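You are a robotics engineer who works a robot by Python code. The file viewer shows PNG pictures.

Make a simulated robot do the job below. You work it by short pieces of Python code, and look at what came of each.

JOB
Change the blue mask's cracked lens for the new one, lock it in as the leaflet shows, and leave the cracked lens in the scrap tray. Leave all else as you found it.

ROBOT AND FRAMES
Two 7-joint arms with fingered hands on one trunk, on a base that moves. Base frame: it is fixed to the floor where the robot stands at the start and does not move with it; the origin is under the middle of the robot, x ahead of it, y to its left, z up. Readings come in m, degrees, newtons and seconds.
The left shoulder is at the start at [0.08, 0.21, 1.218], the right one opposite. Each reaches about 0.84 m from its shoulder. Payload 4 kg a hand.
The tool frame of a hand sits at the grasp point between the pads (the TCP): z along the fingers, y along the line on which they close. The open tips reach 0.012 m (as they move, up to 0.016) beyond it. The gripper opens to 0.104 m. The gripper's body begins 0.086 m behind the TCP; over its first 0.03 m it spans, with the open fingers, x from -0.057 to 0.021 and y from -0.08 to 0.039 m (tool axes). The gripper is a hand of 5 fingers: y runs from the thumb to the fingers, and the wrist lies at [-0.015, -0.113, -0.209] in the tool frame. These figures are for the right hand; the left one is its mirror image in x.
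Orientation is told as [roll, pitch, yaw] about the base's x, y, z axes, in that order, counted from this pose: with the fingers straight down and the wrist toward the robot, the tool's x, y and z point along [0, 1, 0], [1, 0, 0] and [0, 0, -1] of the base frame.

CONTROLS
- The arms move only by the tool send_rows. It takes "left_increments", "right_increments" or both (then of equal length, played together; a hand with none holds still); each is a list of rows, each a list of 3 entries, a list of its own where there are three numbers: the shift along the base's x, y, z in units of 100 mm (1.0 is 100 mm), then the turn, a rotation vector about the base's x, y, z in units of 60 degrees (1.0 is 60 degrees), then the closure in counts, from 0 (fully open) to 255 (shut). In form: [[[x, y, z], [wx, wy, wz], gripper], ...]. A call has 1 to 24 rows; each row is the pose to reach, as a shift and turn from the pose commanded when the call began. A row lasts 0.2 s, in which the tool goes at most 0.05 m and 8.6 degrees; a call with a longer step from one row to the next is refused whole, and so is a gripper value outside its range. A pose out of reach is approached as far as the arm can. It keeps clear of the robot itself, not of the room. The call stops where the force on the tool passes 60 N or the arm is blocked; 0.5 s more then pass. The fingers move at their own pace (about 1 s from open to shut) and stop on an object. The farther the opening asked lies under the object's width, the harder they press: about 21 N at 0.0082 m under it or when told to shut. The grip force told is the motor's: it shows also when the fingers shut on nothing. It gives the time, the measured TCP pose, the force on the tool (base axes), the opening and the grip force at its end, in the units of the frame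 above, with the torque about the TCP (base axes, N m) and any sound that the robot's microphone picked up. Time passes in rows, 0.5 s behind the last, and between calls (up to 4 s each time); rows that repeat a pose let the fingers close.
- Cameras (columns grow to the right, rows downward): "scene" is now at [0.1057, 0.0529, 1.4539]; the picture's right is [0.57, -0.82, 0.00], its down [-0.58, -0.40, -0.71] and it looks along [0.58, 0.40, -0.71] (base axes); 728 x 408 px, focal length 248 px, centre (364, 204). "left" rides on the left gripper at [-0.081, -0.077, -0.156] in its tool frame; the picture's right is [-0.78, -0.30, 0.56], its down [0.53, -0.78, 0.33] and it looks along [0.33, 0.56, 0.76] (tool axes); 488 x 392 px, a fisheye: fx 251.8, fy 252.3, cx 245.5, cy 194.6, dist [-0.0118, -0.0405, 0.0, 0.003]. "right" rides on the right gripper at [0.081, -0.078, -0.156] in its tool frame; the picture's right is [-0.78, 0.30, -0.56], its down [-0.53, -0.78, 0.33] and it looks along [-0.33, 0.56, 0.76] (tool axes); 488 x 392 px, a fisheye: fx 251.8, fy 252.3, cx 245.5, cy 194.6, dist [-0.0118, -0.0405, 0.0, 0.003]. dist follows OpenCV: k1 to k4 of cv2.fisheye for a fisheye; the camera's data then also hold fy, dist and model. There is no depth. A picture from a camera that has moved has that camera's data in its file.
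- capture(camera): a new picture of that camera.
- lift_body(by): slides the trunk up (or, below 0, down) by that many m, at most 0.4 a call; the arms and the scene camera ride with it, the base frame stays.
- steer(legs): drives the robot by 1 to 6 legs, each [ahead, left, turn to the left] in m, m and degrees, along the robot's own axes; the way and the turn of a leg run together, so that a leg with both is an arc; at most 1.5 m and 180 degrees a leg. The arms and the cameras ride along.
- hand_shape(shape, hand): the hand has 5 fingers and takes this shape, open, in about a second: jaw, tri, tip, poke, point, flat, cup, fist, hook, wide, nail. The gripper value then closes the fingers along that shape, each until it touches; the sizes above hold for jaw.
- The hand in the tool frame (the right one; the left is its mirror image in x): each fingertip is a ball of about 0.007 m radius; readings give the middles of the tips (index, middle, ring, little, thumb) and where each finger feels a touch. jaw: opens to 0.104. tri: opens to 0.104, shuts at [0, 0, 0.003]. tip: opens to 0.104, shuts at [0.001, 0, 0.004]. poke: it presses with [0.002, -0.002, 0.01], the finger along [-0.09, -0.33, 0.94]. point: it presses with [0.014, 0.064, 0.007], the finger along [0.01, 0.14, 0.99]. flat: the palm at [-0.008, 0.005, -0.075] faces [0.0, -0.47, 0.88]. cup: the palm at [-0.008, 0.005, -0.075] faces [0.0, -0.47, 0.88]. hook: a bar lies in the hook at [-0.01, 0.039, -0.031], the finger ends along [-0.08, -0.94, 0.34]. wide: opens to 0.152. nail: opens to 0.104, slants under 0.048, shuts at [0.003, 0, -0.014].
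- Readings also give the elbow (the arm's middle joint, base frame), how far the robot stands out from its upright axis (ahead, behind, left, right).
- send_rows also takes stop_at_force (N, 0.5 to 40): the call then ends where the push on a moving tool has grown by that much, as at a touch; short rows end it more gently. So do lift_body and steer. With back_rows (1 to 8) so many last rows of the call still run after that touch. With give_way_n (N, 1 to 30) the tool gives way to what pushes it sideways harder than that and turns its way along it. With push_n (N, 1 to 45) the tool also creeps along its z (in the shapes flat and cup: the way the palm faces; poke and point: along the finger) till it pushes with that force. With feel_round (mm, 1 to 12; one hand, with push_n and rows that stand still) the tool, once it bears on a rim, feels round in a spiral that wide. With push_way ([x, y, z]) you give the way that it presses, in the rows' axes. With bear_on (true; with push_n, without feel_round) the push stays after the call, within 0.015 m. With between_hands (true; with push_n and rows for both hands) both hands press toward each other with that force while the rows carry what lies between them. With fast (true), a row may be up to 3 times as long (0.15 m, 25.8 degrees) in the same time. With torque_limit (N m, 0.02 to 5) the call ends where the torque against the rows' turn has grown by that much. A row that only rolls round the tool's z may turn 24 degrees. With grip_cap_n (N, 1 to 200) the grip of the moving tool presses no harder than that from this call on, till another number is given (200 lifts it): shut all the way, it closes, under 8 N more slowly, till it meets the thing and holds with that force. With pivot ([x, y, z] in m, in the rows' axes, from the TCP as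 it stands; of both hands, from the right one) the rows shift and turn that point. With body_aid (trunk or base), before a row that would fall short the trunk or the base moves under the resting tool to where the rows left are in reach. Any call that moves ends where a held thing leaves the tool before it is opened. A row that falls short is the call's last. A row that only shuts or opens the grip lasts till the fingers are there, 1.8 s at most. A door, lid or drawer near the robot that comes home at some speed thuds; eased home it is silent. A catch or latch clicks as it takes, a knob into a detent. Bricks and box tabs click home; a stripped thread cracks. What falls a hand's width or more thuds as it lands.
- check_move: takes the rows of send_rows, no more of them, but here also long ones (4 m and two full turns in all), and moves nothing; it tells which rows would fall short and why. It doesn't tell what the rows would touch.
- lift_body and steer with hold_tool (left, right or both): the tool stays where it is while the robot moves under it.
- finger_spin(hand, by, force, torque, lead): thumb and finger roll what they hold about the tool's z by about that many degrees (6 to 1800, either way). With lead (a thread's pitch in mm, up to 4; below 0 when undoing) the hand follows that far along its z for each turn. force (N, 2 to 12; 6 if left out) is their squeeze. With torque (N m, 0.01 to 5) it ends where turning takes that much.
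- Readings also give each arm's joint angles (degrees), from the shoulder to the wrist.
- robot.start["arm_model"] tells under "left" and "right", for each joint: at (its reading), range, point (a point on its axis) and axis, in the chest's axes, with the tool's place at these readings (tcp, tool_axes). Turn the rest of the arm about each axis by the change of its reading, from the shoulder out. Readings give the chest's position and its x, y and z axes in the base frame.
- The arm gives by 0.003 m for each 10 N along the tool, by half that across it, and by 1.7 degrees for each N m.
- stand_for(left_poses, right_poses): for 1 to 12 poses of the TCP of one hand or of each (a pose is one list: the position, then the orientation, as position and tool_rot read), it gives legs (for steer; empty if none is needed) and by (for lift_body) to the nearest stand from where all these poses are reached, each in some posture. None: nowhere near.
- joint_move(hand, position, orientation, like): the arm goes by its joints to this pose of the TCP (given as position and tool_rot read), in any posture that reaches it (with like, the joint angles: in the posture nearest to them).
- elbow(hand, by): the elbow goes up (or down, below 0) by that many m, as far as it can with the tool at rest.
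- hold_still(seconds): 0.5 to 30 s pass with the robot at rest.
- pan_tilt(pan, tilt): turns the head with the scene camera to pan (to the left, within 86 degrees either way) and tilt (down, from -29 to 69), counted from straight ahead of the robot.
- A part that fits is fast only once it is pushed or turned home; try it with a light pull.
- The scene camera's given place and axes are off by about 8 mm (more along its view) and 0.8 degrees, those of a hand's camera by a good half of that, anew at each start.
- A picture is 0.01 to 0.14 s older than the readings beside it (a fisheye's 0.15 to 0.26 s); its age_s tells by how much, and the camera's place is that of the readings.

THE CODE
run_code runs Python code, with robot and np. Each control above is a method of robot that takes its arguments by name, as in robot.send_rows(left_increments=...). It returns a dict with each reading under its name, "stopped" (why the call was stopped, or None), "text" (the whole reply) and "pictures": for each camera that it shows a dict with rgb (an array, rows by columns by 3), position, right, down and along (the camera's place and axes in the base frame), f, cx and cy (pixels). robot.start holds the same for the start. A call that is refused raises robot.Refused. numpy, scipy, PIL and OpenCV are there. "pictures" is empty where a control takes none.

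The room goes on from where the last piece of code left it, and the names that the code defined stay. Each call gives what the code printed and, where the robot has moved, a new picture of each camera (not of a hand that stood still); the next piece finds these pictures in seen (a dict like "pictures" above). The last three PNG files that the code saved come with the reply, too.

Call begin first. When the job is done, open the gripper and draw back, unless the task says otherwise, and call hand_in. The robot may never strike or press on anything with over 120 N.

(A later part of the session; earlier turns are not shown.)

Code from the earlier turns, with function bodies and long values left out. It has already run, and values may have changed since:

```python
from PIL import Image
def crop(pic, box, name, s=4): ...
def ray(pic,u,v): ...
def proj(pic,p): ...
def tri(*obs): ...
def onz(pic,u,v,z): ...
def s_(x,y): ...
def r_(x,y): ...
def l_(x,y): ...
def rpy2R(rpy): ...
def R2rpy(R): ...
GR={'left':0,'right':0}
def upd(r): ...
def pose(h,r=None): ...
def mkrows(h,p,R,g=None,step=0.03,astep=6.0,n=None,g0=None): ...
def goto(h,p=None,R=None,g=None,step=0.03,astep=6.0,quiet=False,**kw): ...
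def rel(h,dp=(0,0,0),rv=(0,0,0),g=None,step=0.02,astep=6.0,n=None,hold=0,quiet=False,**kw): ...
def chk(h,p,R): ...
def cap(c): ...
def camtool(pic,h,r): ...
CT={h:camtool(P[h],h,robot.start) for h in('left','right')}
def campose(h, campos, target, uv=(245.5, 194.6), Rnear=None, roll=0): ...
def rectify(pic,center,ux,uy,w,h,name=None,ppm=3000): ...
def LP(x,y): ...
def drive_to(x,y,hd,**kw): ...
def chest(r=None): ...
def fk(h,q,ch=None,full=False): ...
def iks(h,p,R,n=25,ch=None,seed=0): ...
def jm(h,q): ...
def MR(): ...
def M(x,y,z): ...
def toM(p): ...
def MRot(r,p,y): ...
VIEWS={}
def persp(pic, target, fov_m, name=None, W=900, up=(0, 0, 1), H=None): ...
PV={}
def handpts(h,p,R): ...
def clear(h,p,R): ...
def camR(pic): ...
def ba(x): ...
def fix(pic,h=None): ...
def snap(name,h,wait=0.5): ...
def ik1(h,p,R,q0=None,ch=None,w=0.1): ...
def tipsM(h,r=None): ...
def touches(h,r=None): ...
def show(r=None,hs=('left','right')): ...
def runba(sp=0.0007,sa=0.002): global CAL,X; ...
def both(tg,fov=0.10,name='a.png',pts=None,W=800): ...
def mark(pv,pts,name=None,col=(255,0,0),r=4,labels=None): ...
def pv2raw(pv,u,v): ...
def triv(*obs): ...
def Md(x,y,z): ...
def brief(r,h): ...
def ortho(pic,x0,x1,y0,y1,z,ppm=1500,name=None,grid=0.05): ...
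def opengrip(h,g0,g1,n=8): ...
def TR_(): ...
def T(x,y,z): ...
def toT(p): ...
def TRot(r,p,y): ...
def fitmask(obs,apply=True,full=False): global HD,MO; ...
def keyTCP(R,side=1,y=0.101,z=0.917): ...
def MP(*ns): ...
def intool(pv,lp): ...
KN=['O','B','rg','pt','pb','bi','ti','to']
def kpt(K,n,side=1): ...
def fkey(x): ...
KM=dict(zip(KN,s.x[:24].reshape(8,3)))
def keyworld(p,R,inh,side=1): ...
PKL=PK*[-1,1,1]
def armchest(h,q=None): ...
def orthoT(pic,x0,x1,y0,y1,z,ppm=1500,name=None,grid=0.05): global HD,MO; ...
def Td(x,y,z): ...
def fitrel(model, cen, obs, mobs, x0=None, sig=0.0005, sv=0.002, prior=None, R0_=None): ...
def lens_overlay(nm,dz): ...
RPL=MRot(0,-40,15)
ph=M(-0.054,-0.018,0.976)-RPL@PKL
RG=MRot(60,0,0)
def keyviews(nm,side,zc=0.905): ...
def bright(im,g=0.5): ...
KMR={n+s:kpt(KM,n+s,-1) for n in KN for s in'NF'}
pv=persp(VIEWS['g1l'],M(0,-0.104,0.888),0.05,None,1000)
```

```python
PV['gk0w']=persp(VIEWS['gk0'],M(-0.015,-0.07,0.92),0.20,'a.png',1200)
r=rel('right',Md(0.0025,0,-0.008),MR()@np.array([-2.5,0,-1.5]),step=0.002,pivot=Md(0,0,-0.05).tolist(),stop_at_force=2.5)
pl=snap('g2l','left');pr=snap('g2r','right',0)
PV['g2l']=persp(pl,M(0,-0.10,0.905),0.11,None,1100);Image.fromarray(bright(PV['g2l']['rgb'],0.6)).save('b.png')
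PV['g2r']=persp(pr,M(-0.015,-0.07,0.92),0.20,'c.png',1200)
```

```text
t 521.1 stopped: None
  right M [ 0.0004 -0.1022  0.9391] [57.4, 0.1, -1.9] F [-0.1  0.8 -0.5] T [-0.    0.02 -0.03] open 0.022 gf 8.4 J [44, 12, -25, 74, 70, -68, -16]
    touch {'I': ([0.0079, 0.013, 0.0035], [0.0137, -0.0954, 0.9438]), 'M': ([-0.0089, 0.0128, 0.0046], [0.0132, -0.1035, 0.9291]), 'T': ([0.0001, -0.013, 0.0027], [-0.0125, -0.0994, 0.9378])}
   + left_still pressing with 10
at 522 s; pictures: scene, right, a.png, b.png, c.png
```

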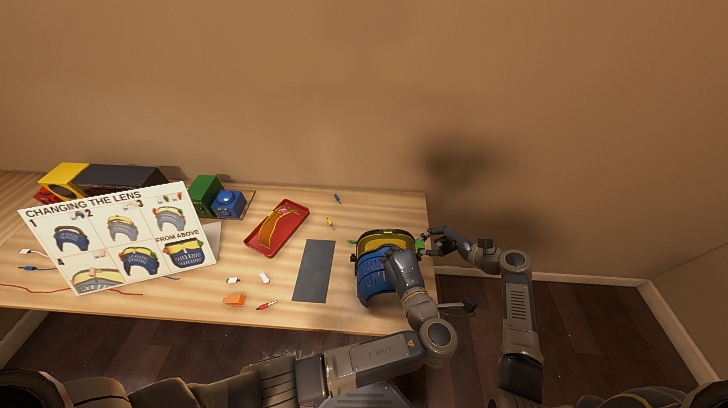

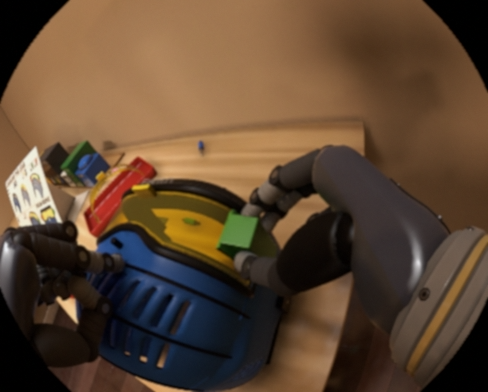

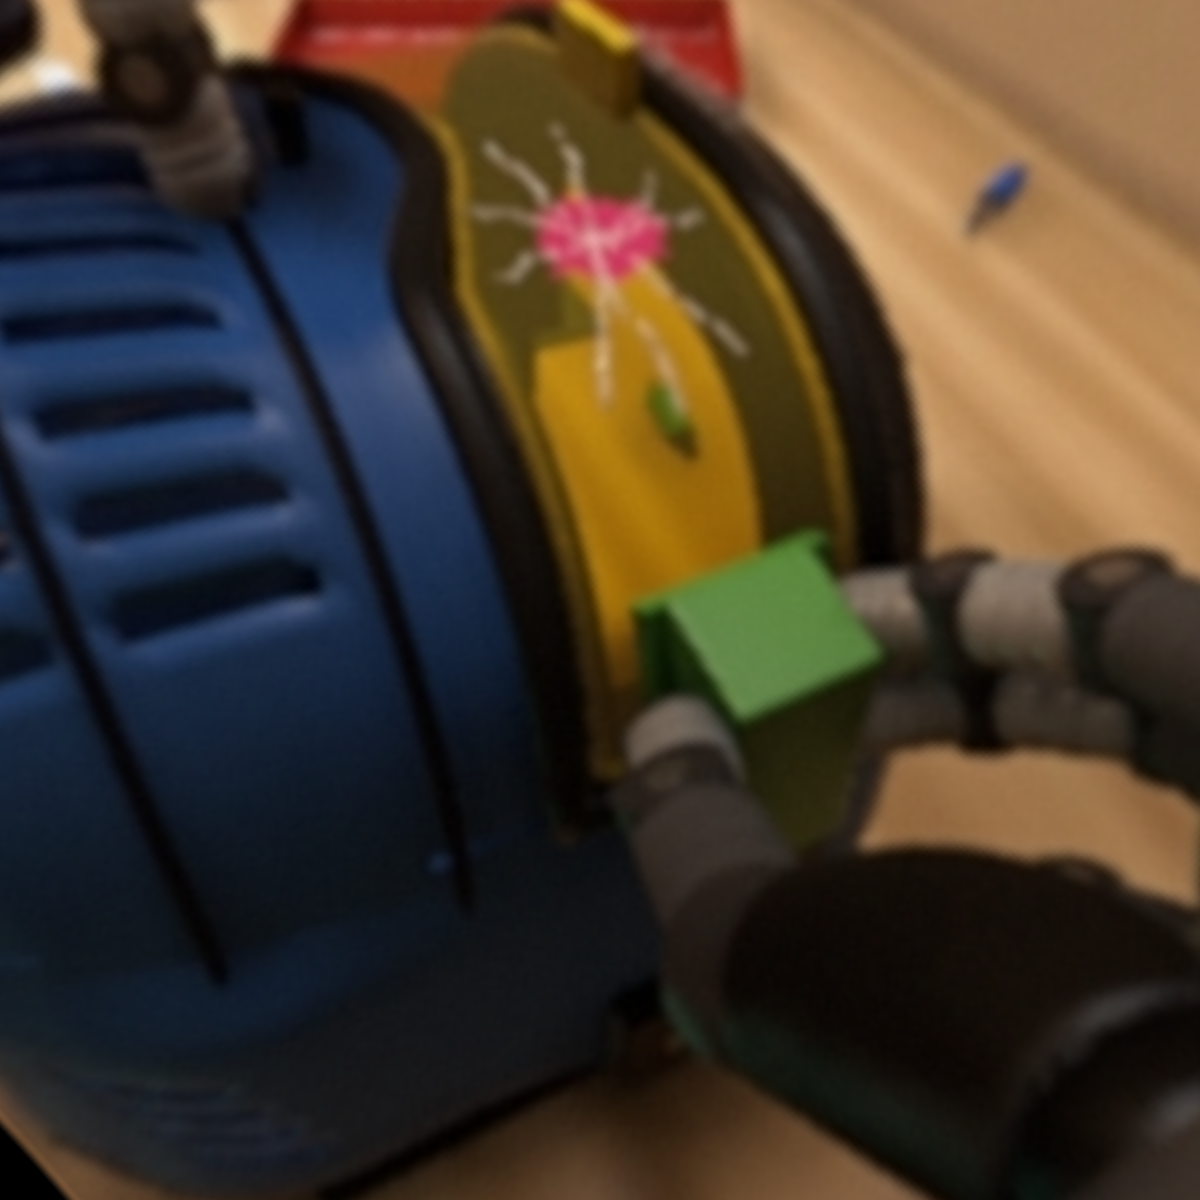

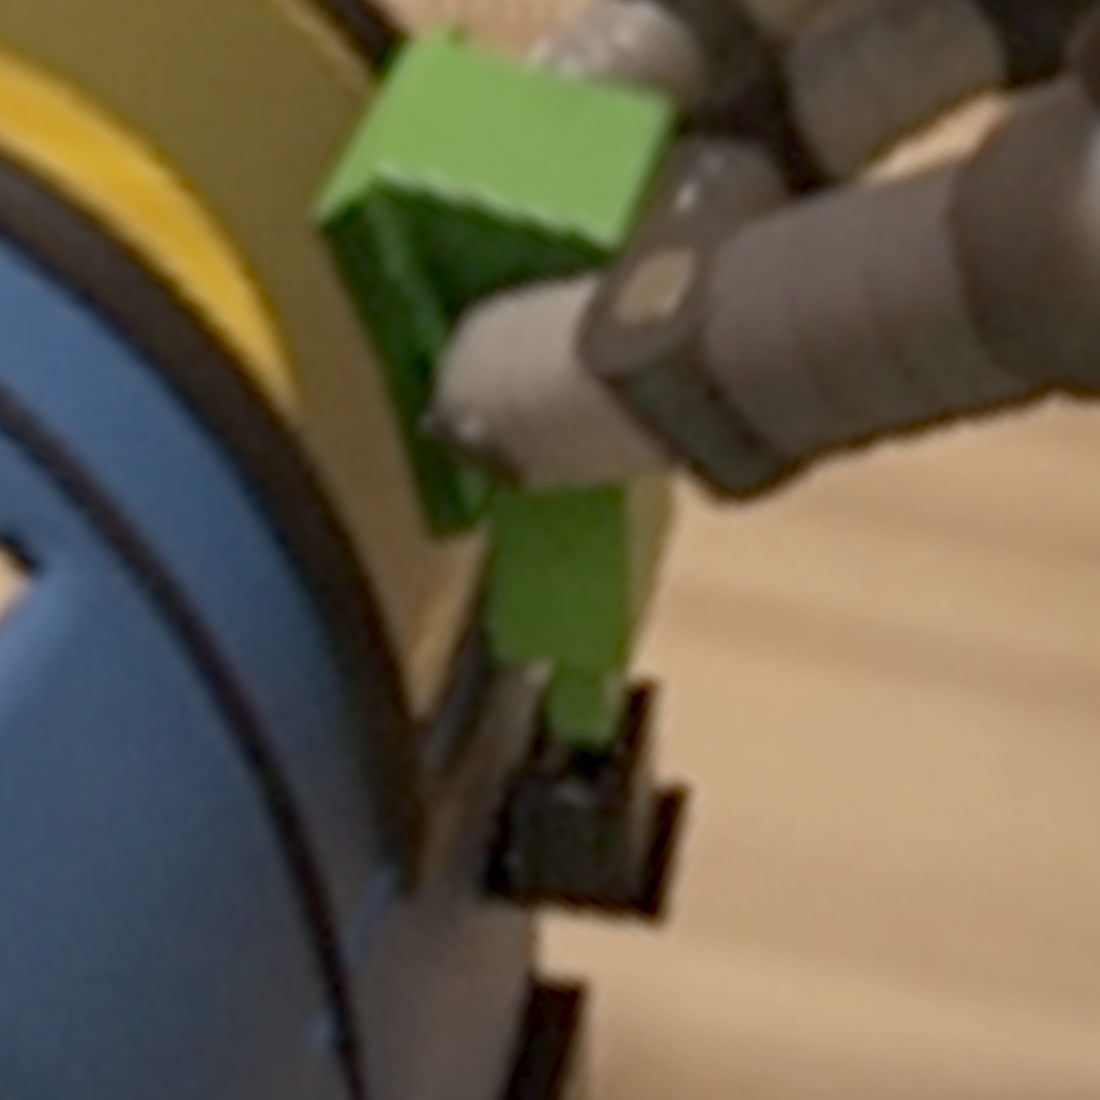

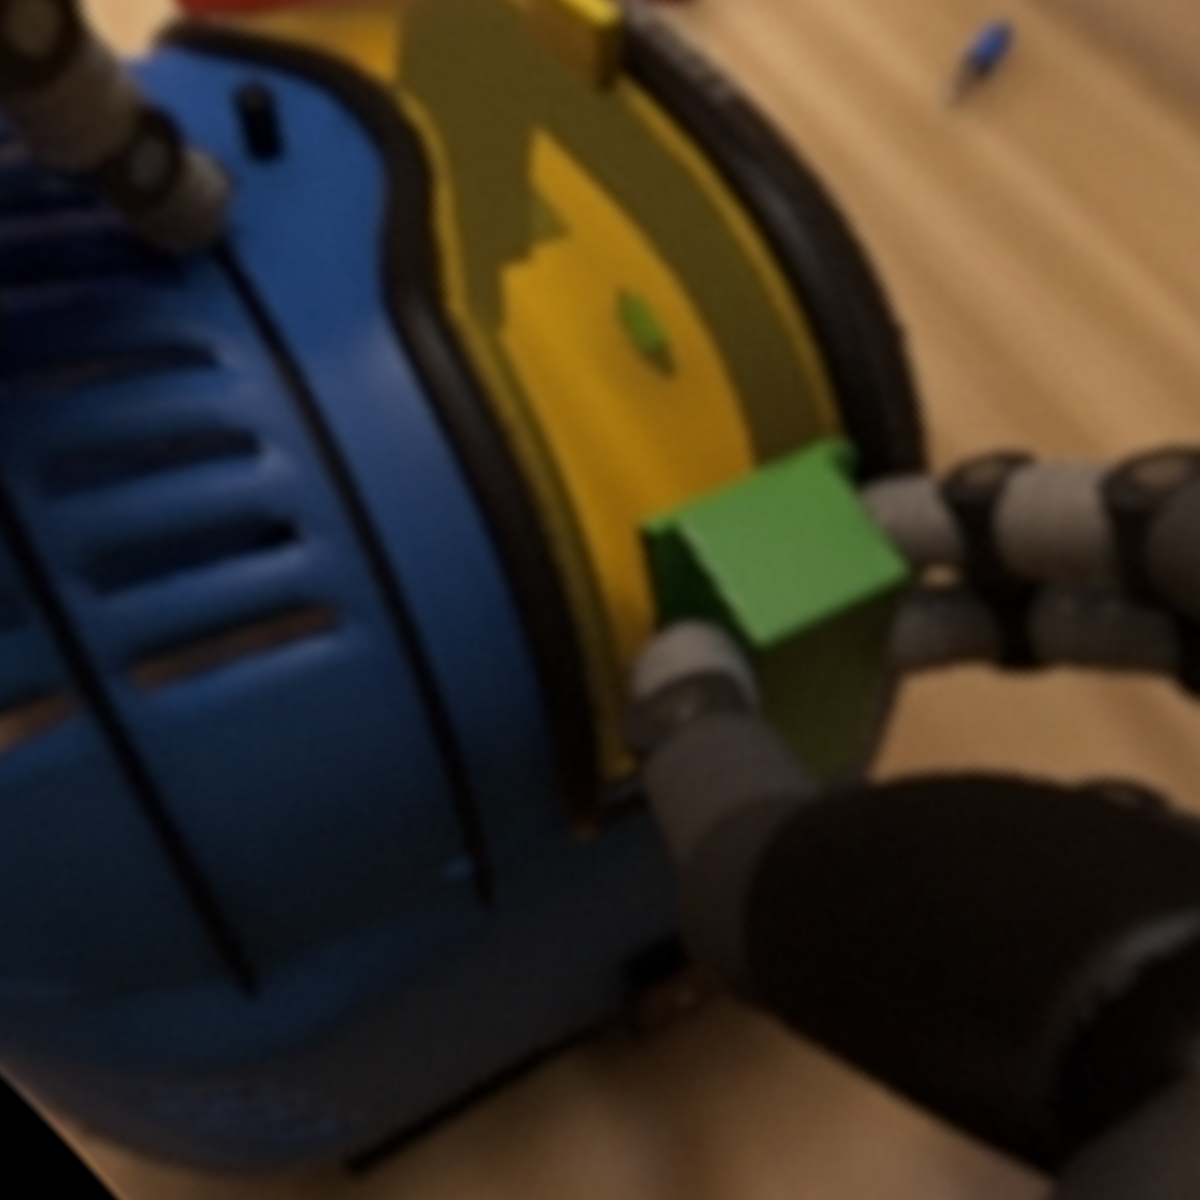

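```python
x=fitrel(KMR,[0,-0.1057,0.8684],
 {'g2l':dict(ON=(620,250),OF=(678,105),ptN=(312,218),pbN=(430,535),biN=(492,662),BN=(622,672),tiN=(553,742),toN=(606,746)),'g2r':dict(OF=(910,572),ON=(762,647),rgN=(641,527),rgF=(841,438))},
 {'g2l':dict(sockR=(590,742)),'g2r':dict(peg=(255,98),l1R=(490,907),l2R=(254,994),sR2=(686,997),fRN=(349,1170))},x0=[0,0,0.02,0,0,0])
print('seated reference')
x0=fitrel(KMR,[0,-0.104,0.93],{'gk0w':dict(OF=(884,655),ON=(745,724),rgN=(635,609),rgF=(815,529))},{'gk0w':dict(peg=(283,98),l1R=(468,910),l2R=(222,984),pink=(601,240),fRN=(340,1198))},prior=(np.zeros(6),np.array([1,1,0.0003,.005,.005,.005])))
x1=fitrel(KMR,[0,-0.104,0.93],{'g2r':dict(OF=(910,572),ON=(762,647),rgN=(641,527),rgF=(841,438))},{'g2r':dict(peg=(255,98),l1R=(490,907),l2R=(254,994),sR2=(686,997),fRN=(349,1170))},prior=(np.array([0,0,0.021,0,0,0]),np.array([1,1,0.0003,.01,.01,.01])))
```

```text
shift mm [-3.5  0.9 23.7] +- [1.2 0.7 1.1] rot deg [0.5 0.9 0.1] +- [0.5 0.8 0.9] rms 0.73 max 2.0 views [[1.5, 0.1, 2.1], [-1.4, -0.8, 0.6]]
seated reference
shift mm [-0.5  0.6  0. ] +- [0.8 0.9 0.3] rot deg [-0.  -0.1  0.3] +- [0.3 0.3 0.4] rms 1.49 max 6.6 views [[-0.9, -2.0, 0.7]]
shift mm [-1.   1.9 21. ] +- [0.7 0.5 0.3] rot deg [-0.1 -0.   0.1] +- [0.6 0.5 0.5] rms 0.67 max 2.0 views [[-1.4, -0.7, 0.4]]
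at 522 s; pictures: none, as the robot has not moved
```

```python
r=rel('right',Md(0.0015,-0.0004,-0.002),hold=2,quiet=True);brief(r,'right')
for i in range(9):
    r=rel('right',(0,0,-0.0015),hold=3,quiet=True);f=brief(r,'right')
    if np.linalg.norm(f)>2.0 or r['stopped'] or 'heard' in r: break
pl=snap('g3l','left');PV['g3l']=persp(pl,M(0,-0.10,0.905),0.11,None,1100);Image.fromarray(bright(PV['g3l']['rgb'],0.6)).save('b.png')
```

```text
M [ 0.0015 -0.1041  0.9376] F [ 0.2 -0.2 -0.3] T [ 0.01 -0.01  0.04] open 0.022 gf 7.8 | other [-0.0581 -0.0176  0.9816] [-1.8 -1.   8.9]  
M [ 0.0013 -0.1045  0.9355] F [ 0.3  0.4 -0.4] T [-0.02  0.01  0.02] open 0.022 gf 7.5 | other [-0.0581 -0.0176  0.9815] [-1.9 -0.5  9.3]  
M [ 0.0018 -0.1044  0.9351] F [-0.4  0.5 -0.4] T [-0.01  0.03 -0.01] open 0.022 gf 8.0 | other [-0.0581 -0.0176  0.9815] [-2.3 -0.8  9. ]  
M [ 0.001  -0.1045  0.9324] F [-0.3 -0.1  0.8] T [0.04 0.05 0.  ] open 0.022 gf 7.8 | other [-0.0577 -0.0175  0.9815] [-2.3 -1.4  9.6]  
M [ 0.0015 -0.1044  0.9321] F [-0.8  0.6  3. ] T [0.04 0.04 0.01] open 0.022 gf 7.8 | other [-0.0578 -0.0174  0.9815] [-2.6 -1.5  9.8]
at 527 s; pictures: scene, right, b.png
```

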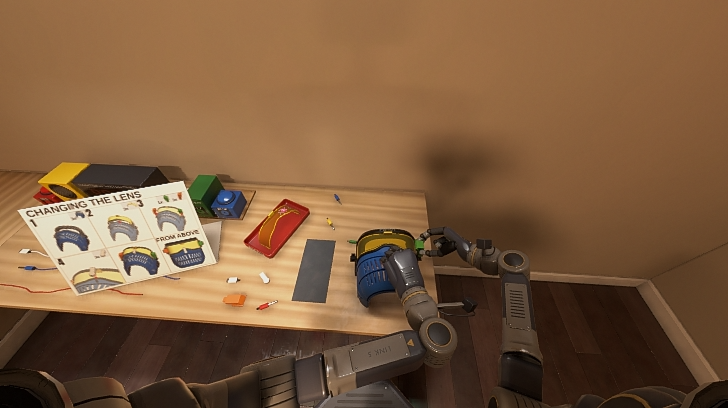

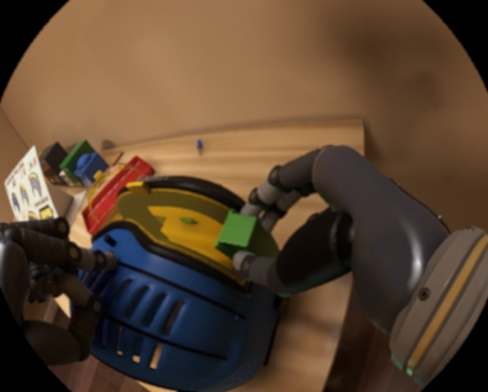

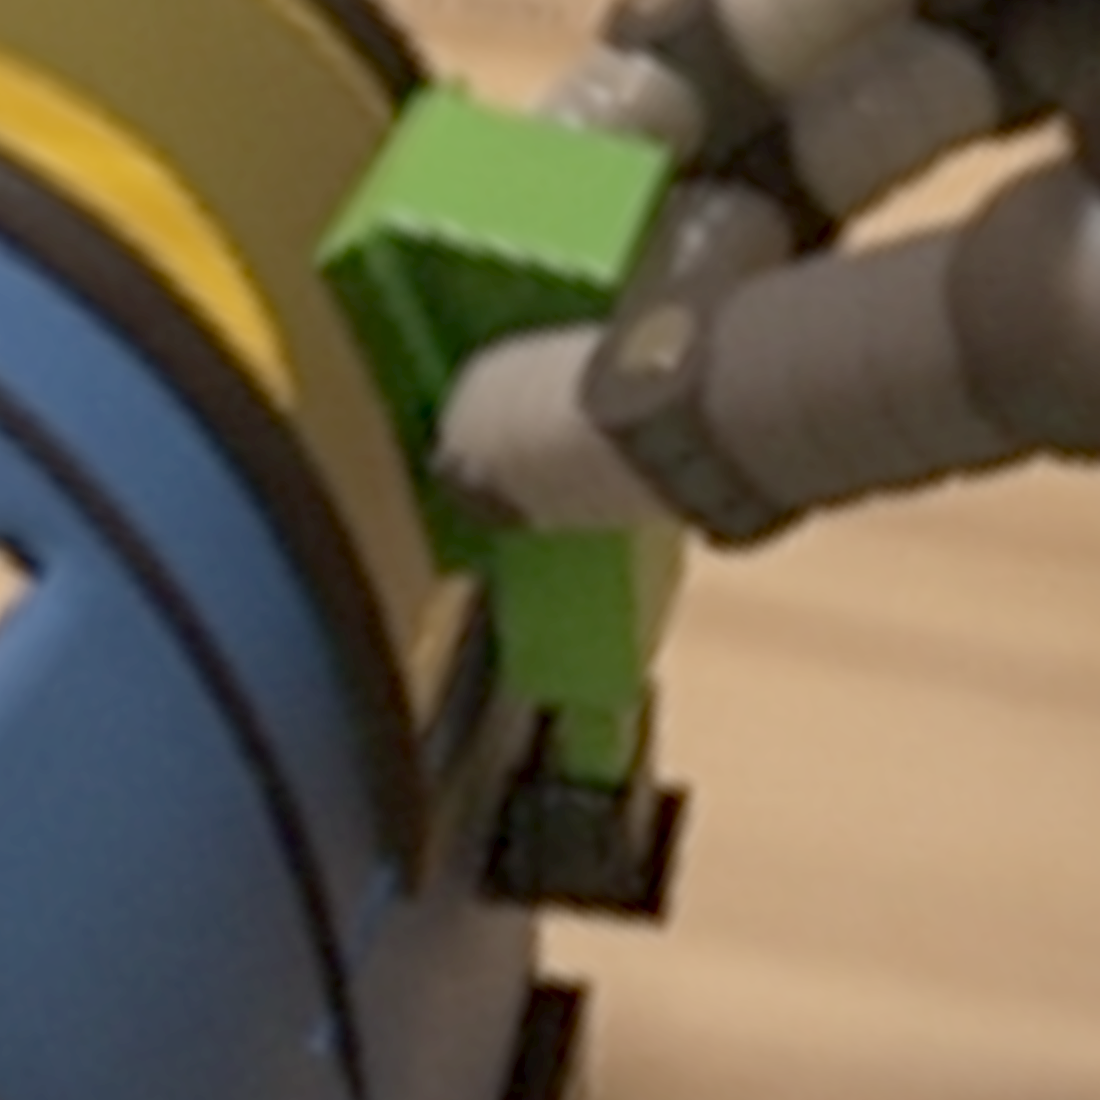

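```python
r=rel('right',(0,0,0.003),hold=1,quiet=True)
r=rel('right',Md(0.0018,0.0015,0),hold=3,quiet=True);brief(r,'right')
def zoom(nm,h,side,g=0.6,fov=0.05,z=0.888,name='a.png',n=1):
    ims=[]
    for i in range(n):
        pl=snap(nm,h,0.5 if i==0 else 0);PV[nm]=persp(pl,M(0,side*0.104,z),fov,None,900);ims.append(PV[nm]['rgb'].astype(float))
    im=bright(np.mean(ims,0),g);Image.fromarray(im).save(name)
zoom('g4','left',-1,0.5,n=4)
```

```text
M [ 0.0041 -0.1014  0.9335] F [ 0.  -0.  -0.2] T [ 0.02 -0.01  0.04] open 0.0219 gf 7.8 | other [-0.059  -0.0191  0.9804] [-2.8 -1.   9.7]
at 529 s; pictures: scene, a.png
```

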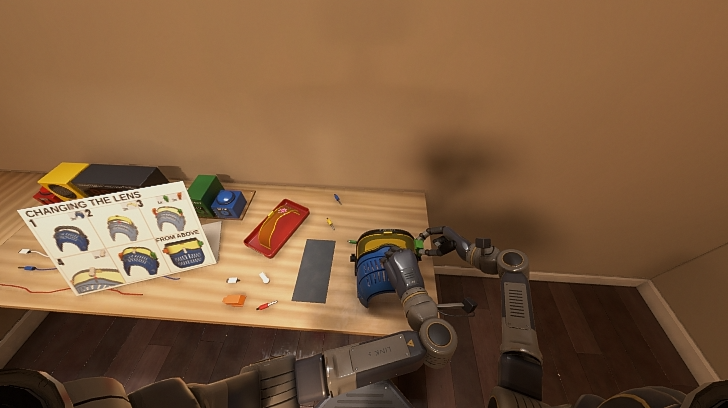

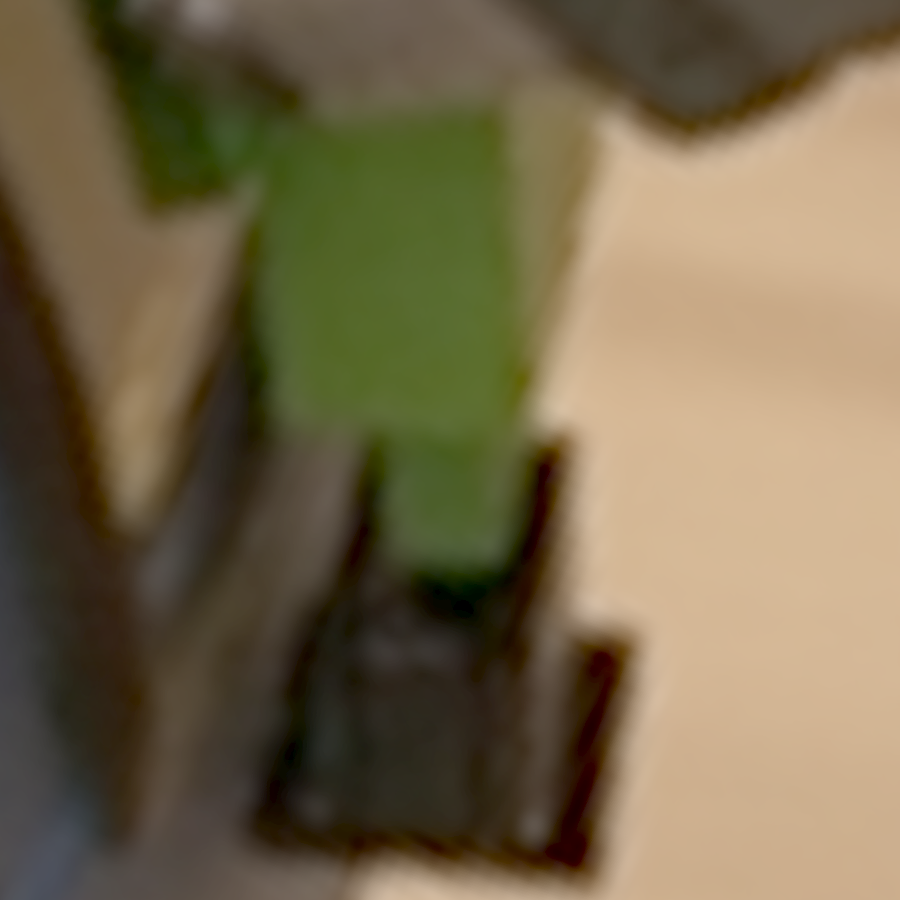

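```python
r=rel('right',Md(0,0.0012,0),hold=2,quiet=True);brief(r,'right')
for i in range(9):
    r=rel('right',(0,0,-0.0015),hold=3,quiet=True);f=brief(r,'right')
    if np.linalg.norm(f)>2.0 or r['stopped'] or 'heard' in r: break
zoom('g5','left',-1,0.5,fov=0.07,z=0.895,n=3)
```

```text
M [ 0.0053 -0.1017  0.9331] F [ 0.1 -0.6  0.3] T [-0.   -0.04  0.01] open 0.0218 gf 8.3 | other [-0.0569 -0.0184  0.98  ] [ 0.2 -1.1 10.7]  
M [ 0.0055 -0.1006  0.933 ] F [-0.1 -0.8  1.6] T [0.   0.   0.05] open 0.0218 gf 7.9 | other [-0.0555 -0.016   0.9823] [ 3.1  0.8 11.4]  
M [ 0.0055 -0.1008  0.9327] F [-0.1 -1.   3.9] T [-0.   -0.01  0.01] open 0.0215 gf 8.1 | other [-0.056  -0.0162  0.9822] [ 4.6 -0.4  9.8]
at 533 s; pictures: scene, a.png
```

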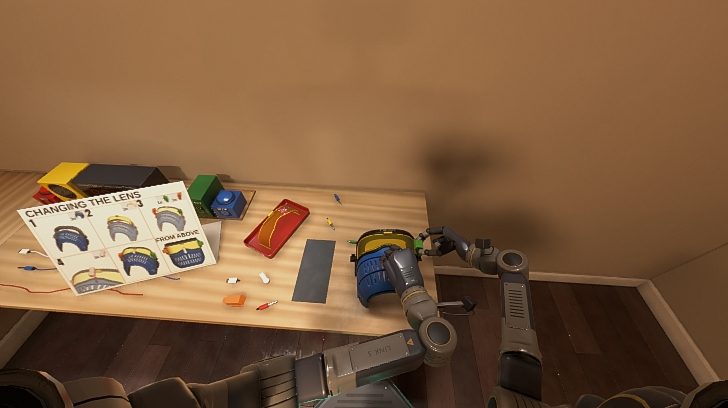

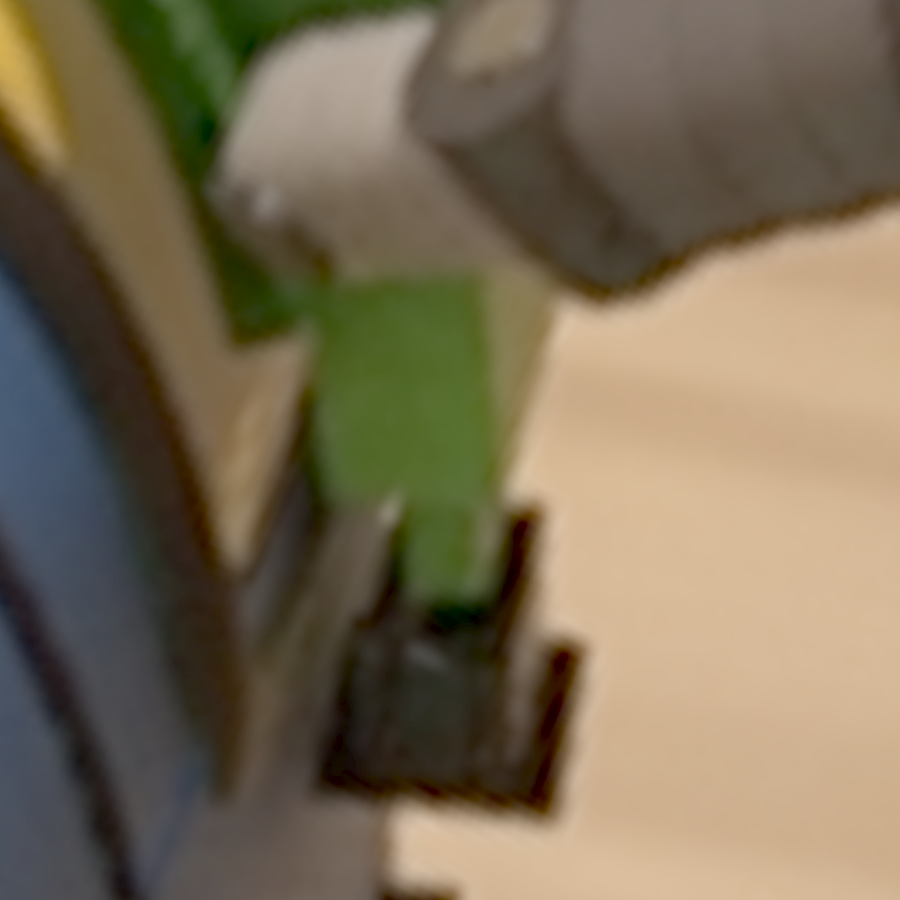

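```python
r=rel('right',(0,0,0.0012),hold=3,quiet=True);brief(r,'right')
for i in range(4):
    r=rel('right',Md(-0.0008,0,0),hold=4,quiet=True);f=brief(r,'right')
    if f[2]<0.5: break
zoom('g6','left',-1,0.5,fov=0.07,z=0.895,n=3)
```

```text
M [ 0.0054 -0.1007  0.933 ] F [ 0.  -0.3  3.4] T [-0.02 -0.   -0.06] open 0.0215 gf 8.2 | other [-0.0556 -0.016   0.9825] [ 4.9 -0.2 10.6]  
M [ 0.0053 -0.1007  0.933 ] F [-0.  -0.   3.1] T [-0.   -0.01 -0.01] open 0.0215 gf 7.9 | other [-0.0556 -0.016   0.9825] [ 5.3  0.  10.1]  
M [ 0.0043 -0.1007  0.9326] F [ 0.3 -0.6  4.2] T [ 0.02 -0.07 -0.01] open 0.0215 gf 7.8 | other [-0.0556 -0.016   0.9826] [ 5.1 -0.  10.6]  
M [ 0.0034 -0.1016  0.932 ] F [ 0.8 -1.   3.7] T [ 0.01 -0.01  0.02] open 0.0215 gf 7.9 | other [-0.0552 -0.016   0.9828] [ 4.2  2.2 10.5]  
M [ 0.0032 -0.1014  0.9322] F [ 0.5 -0.1  4.4] T [-0.   -0.04  0.02] open 0.0222 gf 8.1 | other [-0.0555 -0.0159  0.9828] [4.7 0.9 9.7]
at 540 s; pictures: scene, a.png
```

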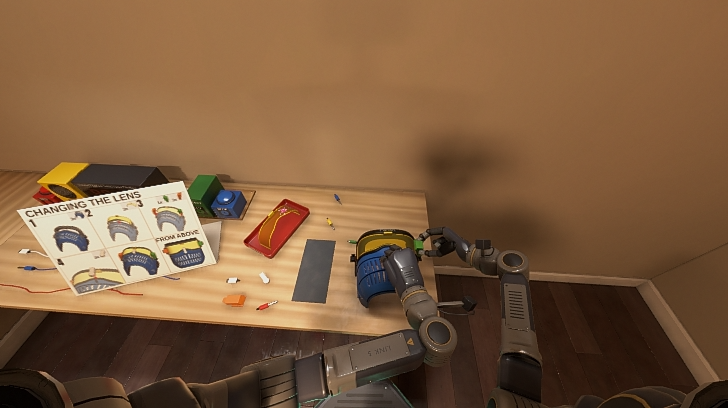

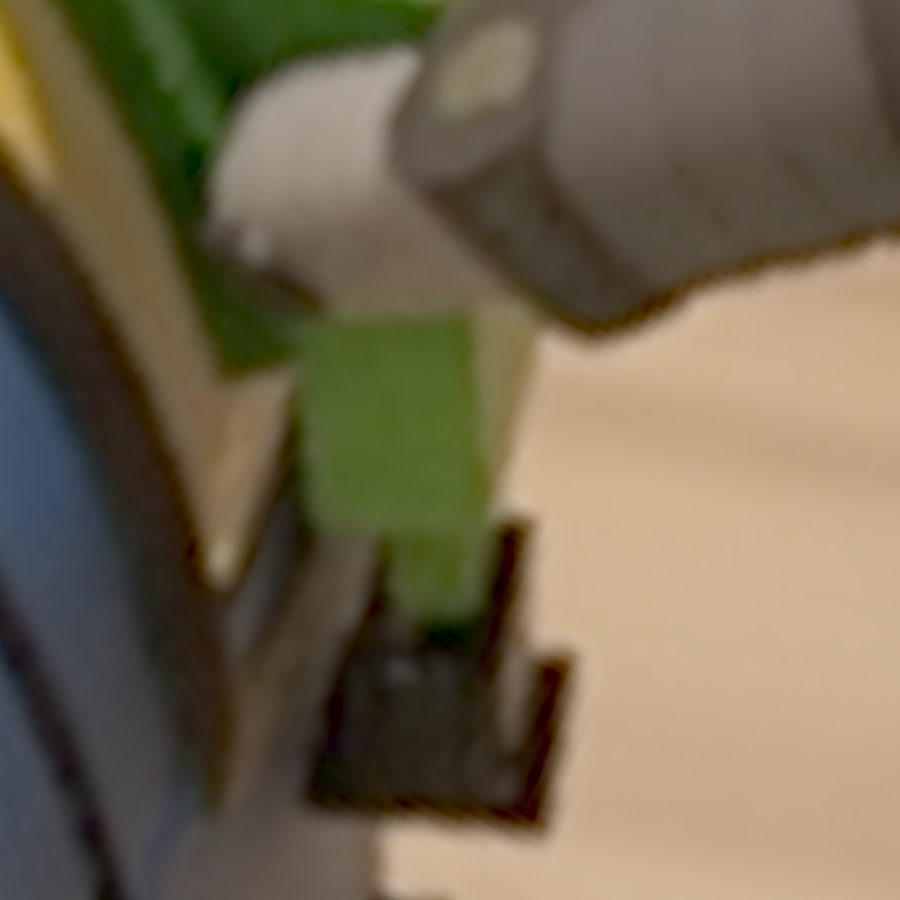

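```python
r=rel('right',(0,0,0.007),step=0.002,hold=2,quiet=True);brief(r,'right')
r=rel('right',(0,0,0),MR()@np.array([2.0,0,0]),pivot=Md(0,0,-0.05).tolist(),n=2,hold=2,quiet=True);brief(r,'right')
r=rel('right',(0,0,-0.0025),step=0.001,hold=3,quiet=True);brief(r,'right')
zoom('g7','left',-1,0.5,fov=0.07,z=0.895,n=3)
pr=snap('g7r','right',0);PV['g7r']=persp(pr,M(-0.015,-0.07,0.92),0.20,'c.png',1200)
PV['g7l']=persp(VIEWS['g7'],M(0,-0.10,0.905),0.11,None,1100);Image.fromarray(bright(PV['g7l']['rgb'],0.6)).save('b.png')
```

```text
M [ 0.0015 -0.1014  0.9386] F [ 0.1 -0.1 -0. ] T [-0.02 -0.02  0.02] open 0.0222 gf 8.1 | other [-0.0555 -0.0163  0.9817] [ 3.7  1.1 10.4]  
M [ 0.0004 -0.1028  0.9393] F [-0.   0.2  0. ] T [ 0.01 -0.    0.01] open 0.0214 gf 7.8 | other [-0.0556 -0.0165  0.9819] [ 3.6  1.  11.2]  
M [-0.0004 -0.1031  0.9363] F [ 0.1 -0.1 -0.2] T [-0.01 -0.01  0.02] open 0.0214 gf 8.5 | other [-0.0563 -0.0177  0.9807] [2.7 0.7 8.9]
at 545 s; pictures: scene, right, a.png, c.png, b.png
```

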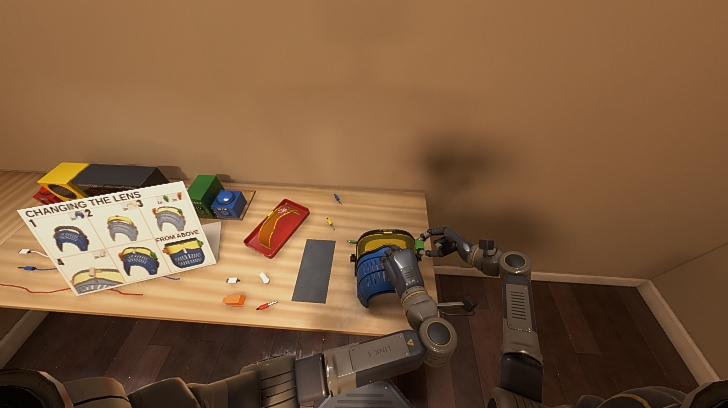

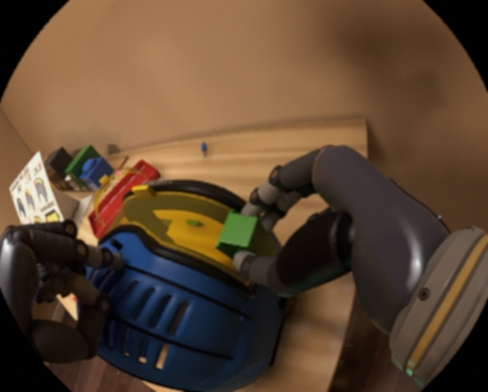

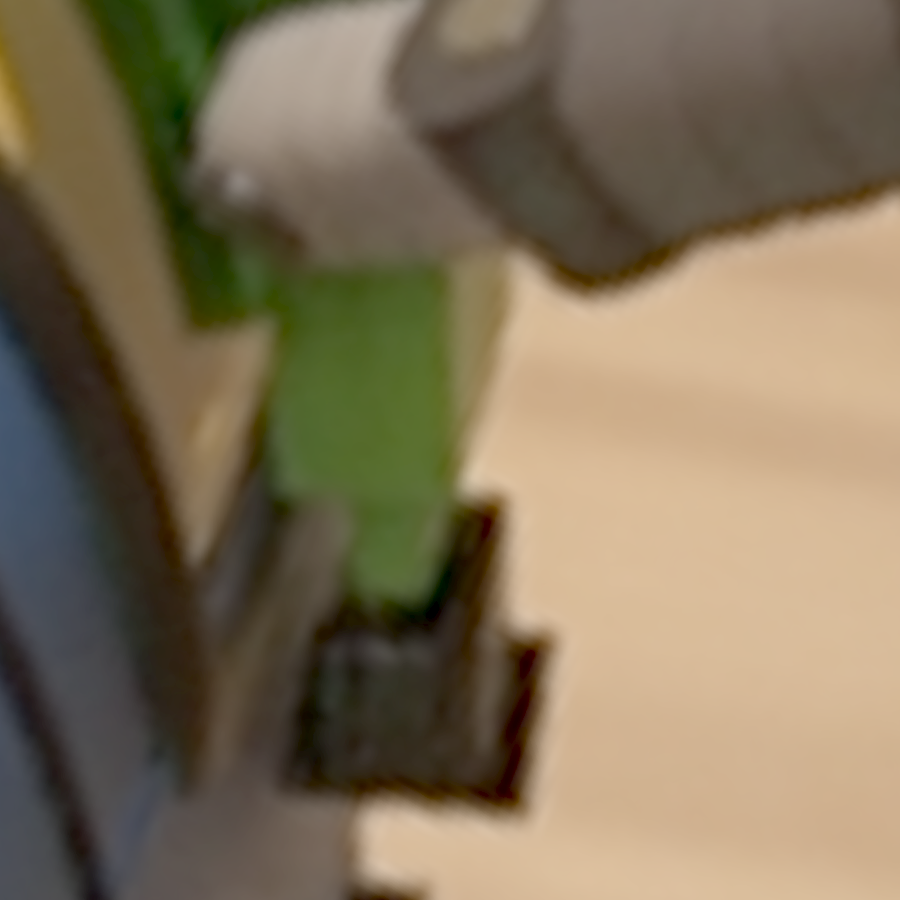

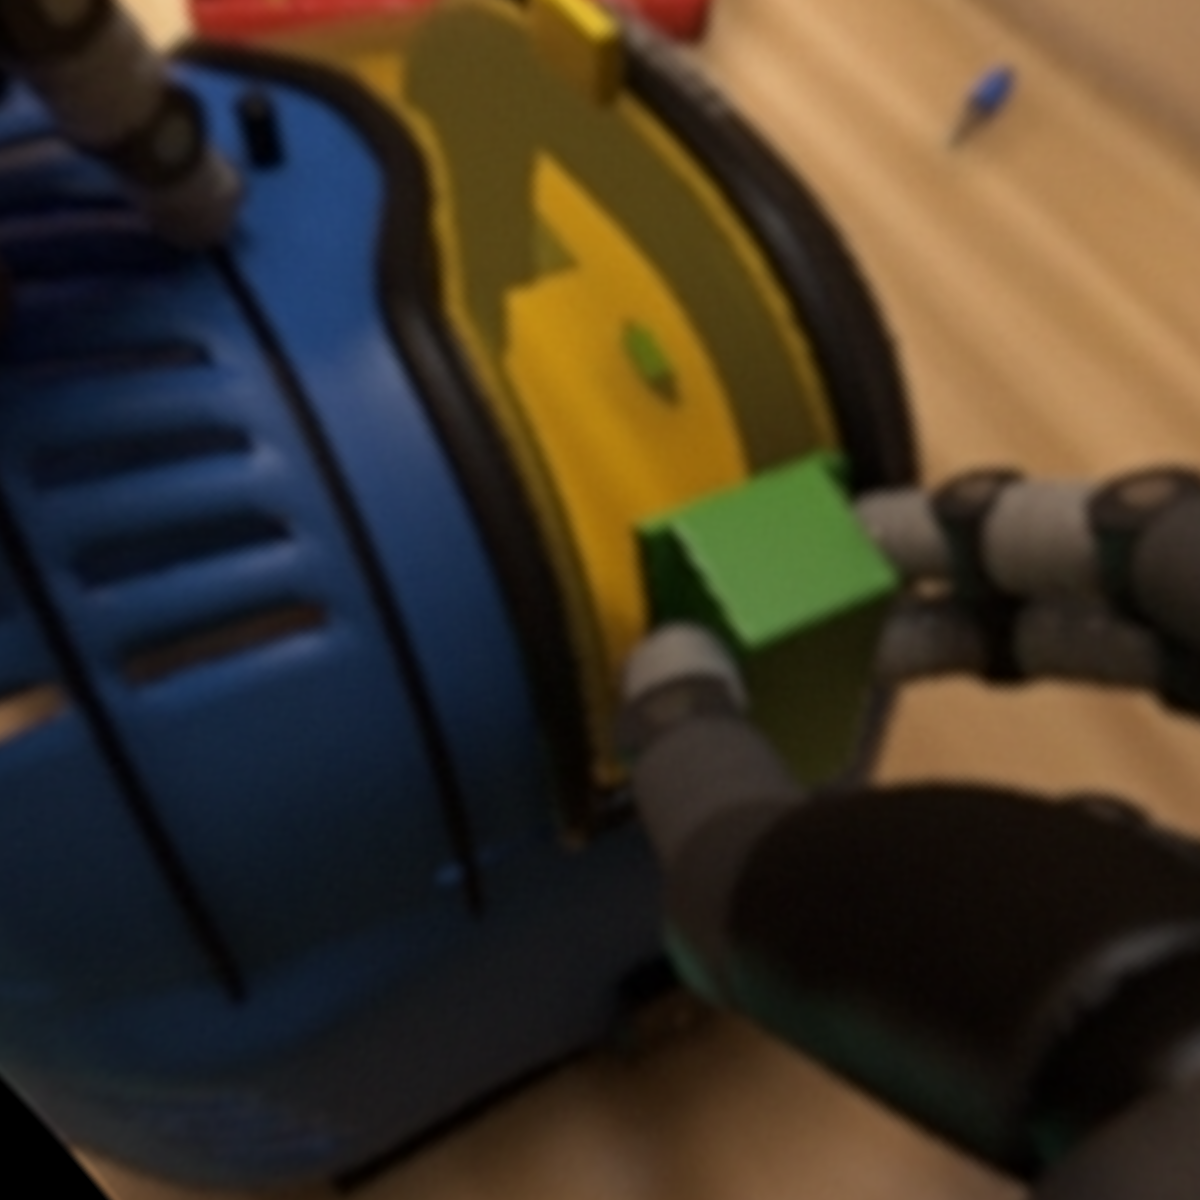

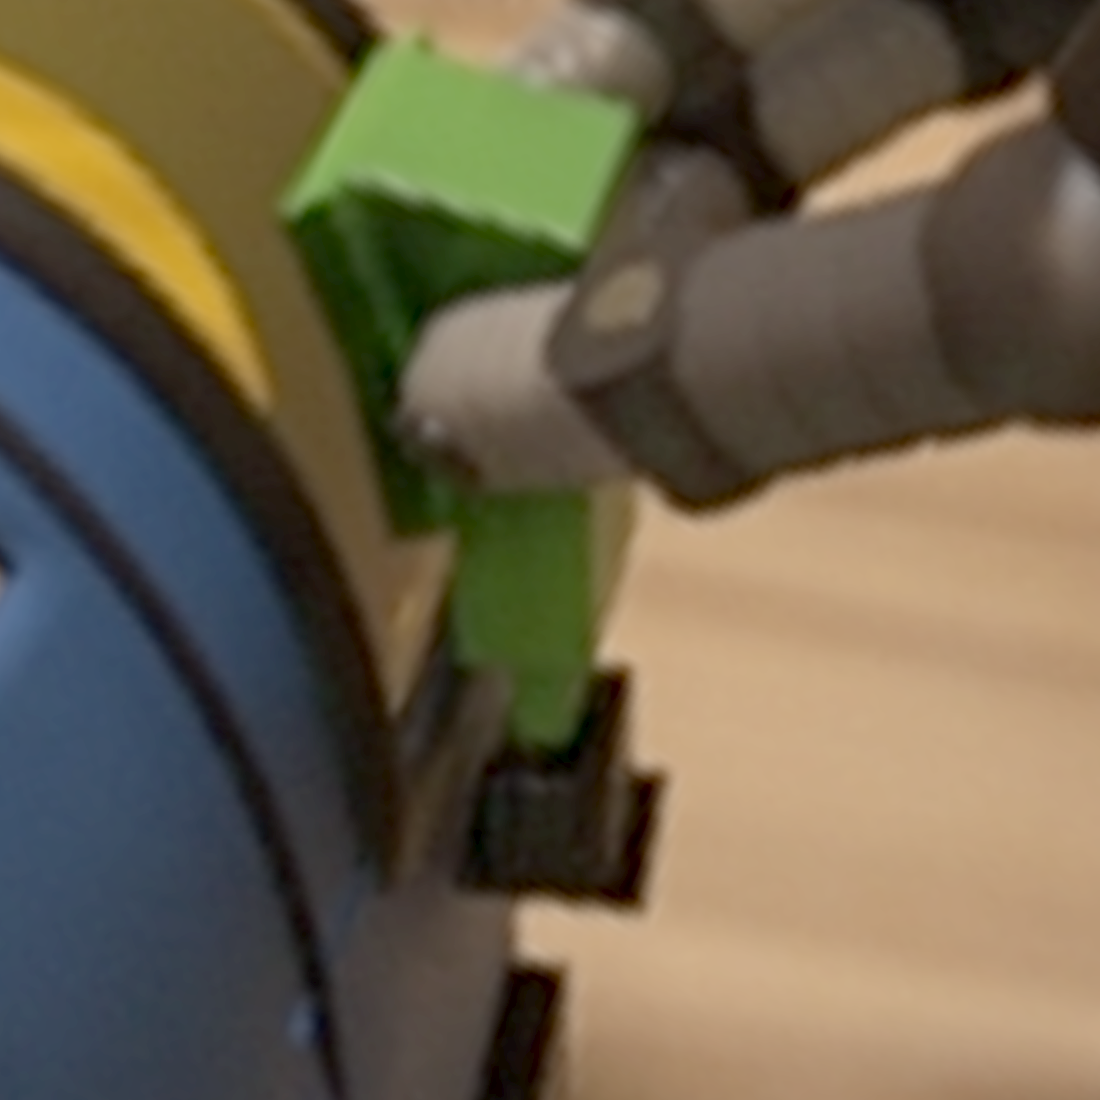

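```python
r=rel('right',Md(0.0018,0,-0.001),n=2,hold=3,quiet=True);brief(r,'right')
for i in range(9):
    r=rel('right',(0,0,-0.0012),hold=3,quiet=True);f=brief(r,'right')
    if np.linalg.norm(f)>1.3 or r['stopped'] or 'heard' in r: break
zoom('g8','left',-1,0.5,fov=0.07,z=0.895,n=3)
```

```text
M [ 0.0013 -0.1029  0.9362] F [ 0.   0.  -0.2] T [ 0.02 -0.01  0.02] open 0.0221 gf 8.3 | other [-0.0569 -0.0182  0.9812] [ 2.4  0.6 10.4]  
M [ 0.0034 -0.1025  0.9346] F [-0.4 -0.4 -0.1] T [-0.    0.02  0.  ] open 0.0221 gf 8.1 | other [-0.0565 -0.0177  0.9818] [ 2.8  1.1 10.8]  
M [ 0.0024 -0.1033  0.9328] F [0.3 0.3 1.8] T [ 0.01 -0.01  0.02] open 0.0221 gf 8.2 | other [-0.0568 -0.0177  0.9817] [3.7 0.5 9.6]
at 550 s; pictures: scene, right, a.png
```

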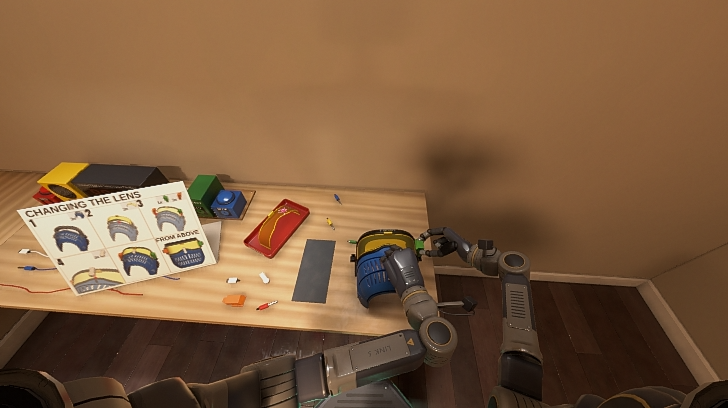

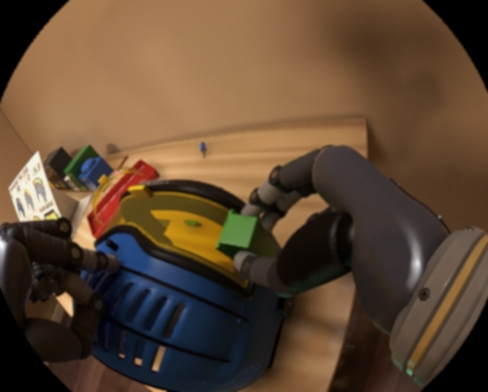

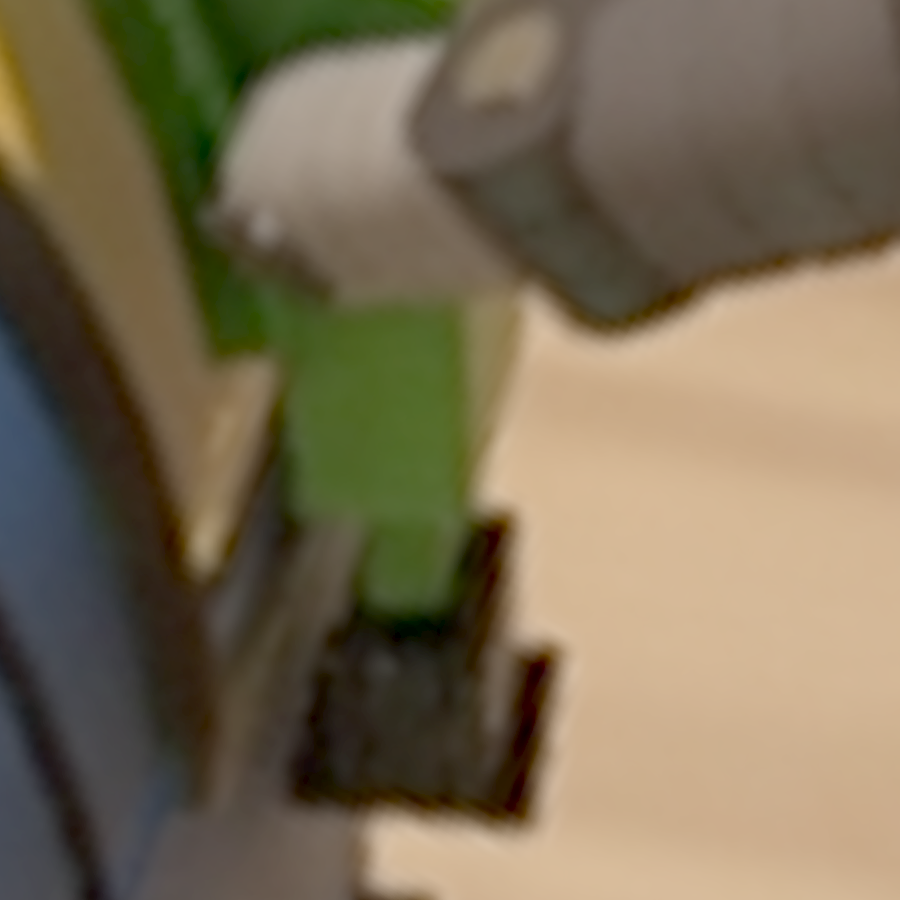

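```python
r=robot.hold_still(seconds=0.5)
print(r['text'])
```

```text
clock: 550.2
left_position: [0.6224, 0.2457, 0.983]
left_tool_rot: [-0.2, -40.4, 31.4]
left_force: [1.5, 0.3, 9.8]
left_mean force: [2.2, 0.44, 9.26]
left_still pressing with: 10
left_torque: [0.01, -0.03, -0.02]
left_opening: 0.0001
left_gripper_force: 0.1
left_shape: poke
left_fingertips: [[-0.0023, 0.0, 0.0029], [0.01, -0.003, -0.0468], [0.0255, -0.0063, -0.0554], [0.037, -0.0091, -0.0615], [-0.0055, -0.0039, -0.0413]]
left_touch: [[-0.0016, -0.0032, 0.0064], -, -, -, -]
left_joint angles: [-39.9, 19.9, -37.2, 72.1, -65.7, -91.0, 92.2]
left_elbow: [0.2799, 0.4073, 1.0587]
right_position: [0.7036, 0.1799, 0.9328]
right_tool_rot: [59.4, 0.0, 14.3]
right_force: [0.3, -0.6, 0.8]
right_mean force: [0.17, 0.02, 1.65]
right_torque: [0.01, -0.02, 0.03]
right_opening: 0.0221
right_gripper_force: 7.6
right_shape: tri
right_fingertips: [[0.0094, 0.0179, 0.0044], [-0.0075, 0.0181, 0.0036], [-0.0248, -0.0039, -0.0656], [-0.0365, -0.0051, -0.0705], [0.0014, -0.0189, 0.0026]]
right_touch: [[0.0101, 0.014, 0.0041], [-0.0069, 0.0127, 0.004], -, -, [0.0013, -0.0134, 0.0035]]
right_joint angles: [43.3, 12.7, -24.3, 70.7, 72.2, -67.2, -17.9]
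right_elbow: [0.3395, -0.0034, 1.0487]
trunk travel left (down, up): [-0.72, 0.12]
robot x, y, heading: [0.1695, 0.2118, 15.0]
stands out: [0.564, 0.27, 0.3, 0.41]
chest position: [0.1726, 0.2085, 1.3445]
chest axes: [[0.9664, 0.2569, -0.0014], [-0.2569, 0.9664, 0.0007], [0.0015, -0.0003, 1.0]]
head pan, tilt: [0.0, 50.1]
at 550 s; pictures: scene
```

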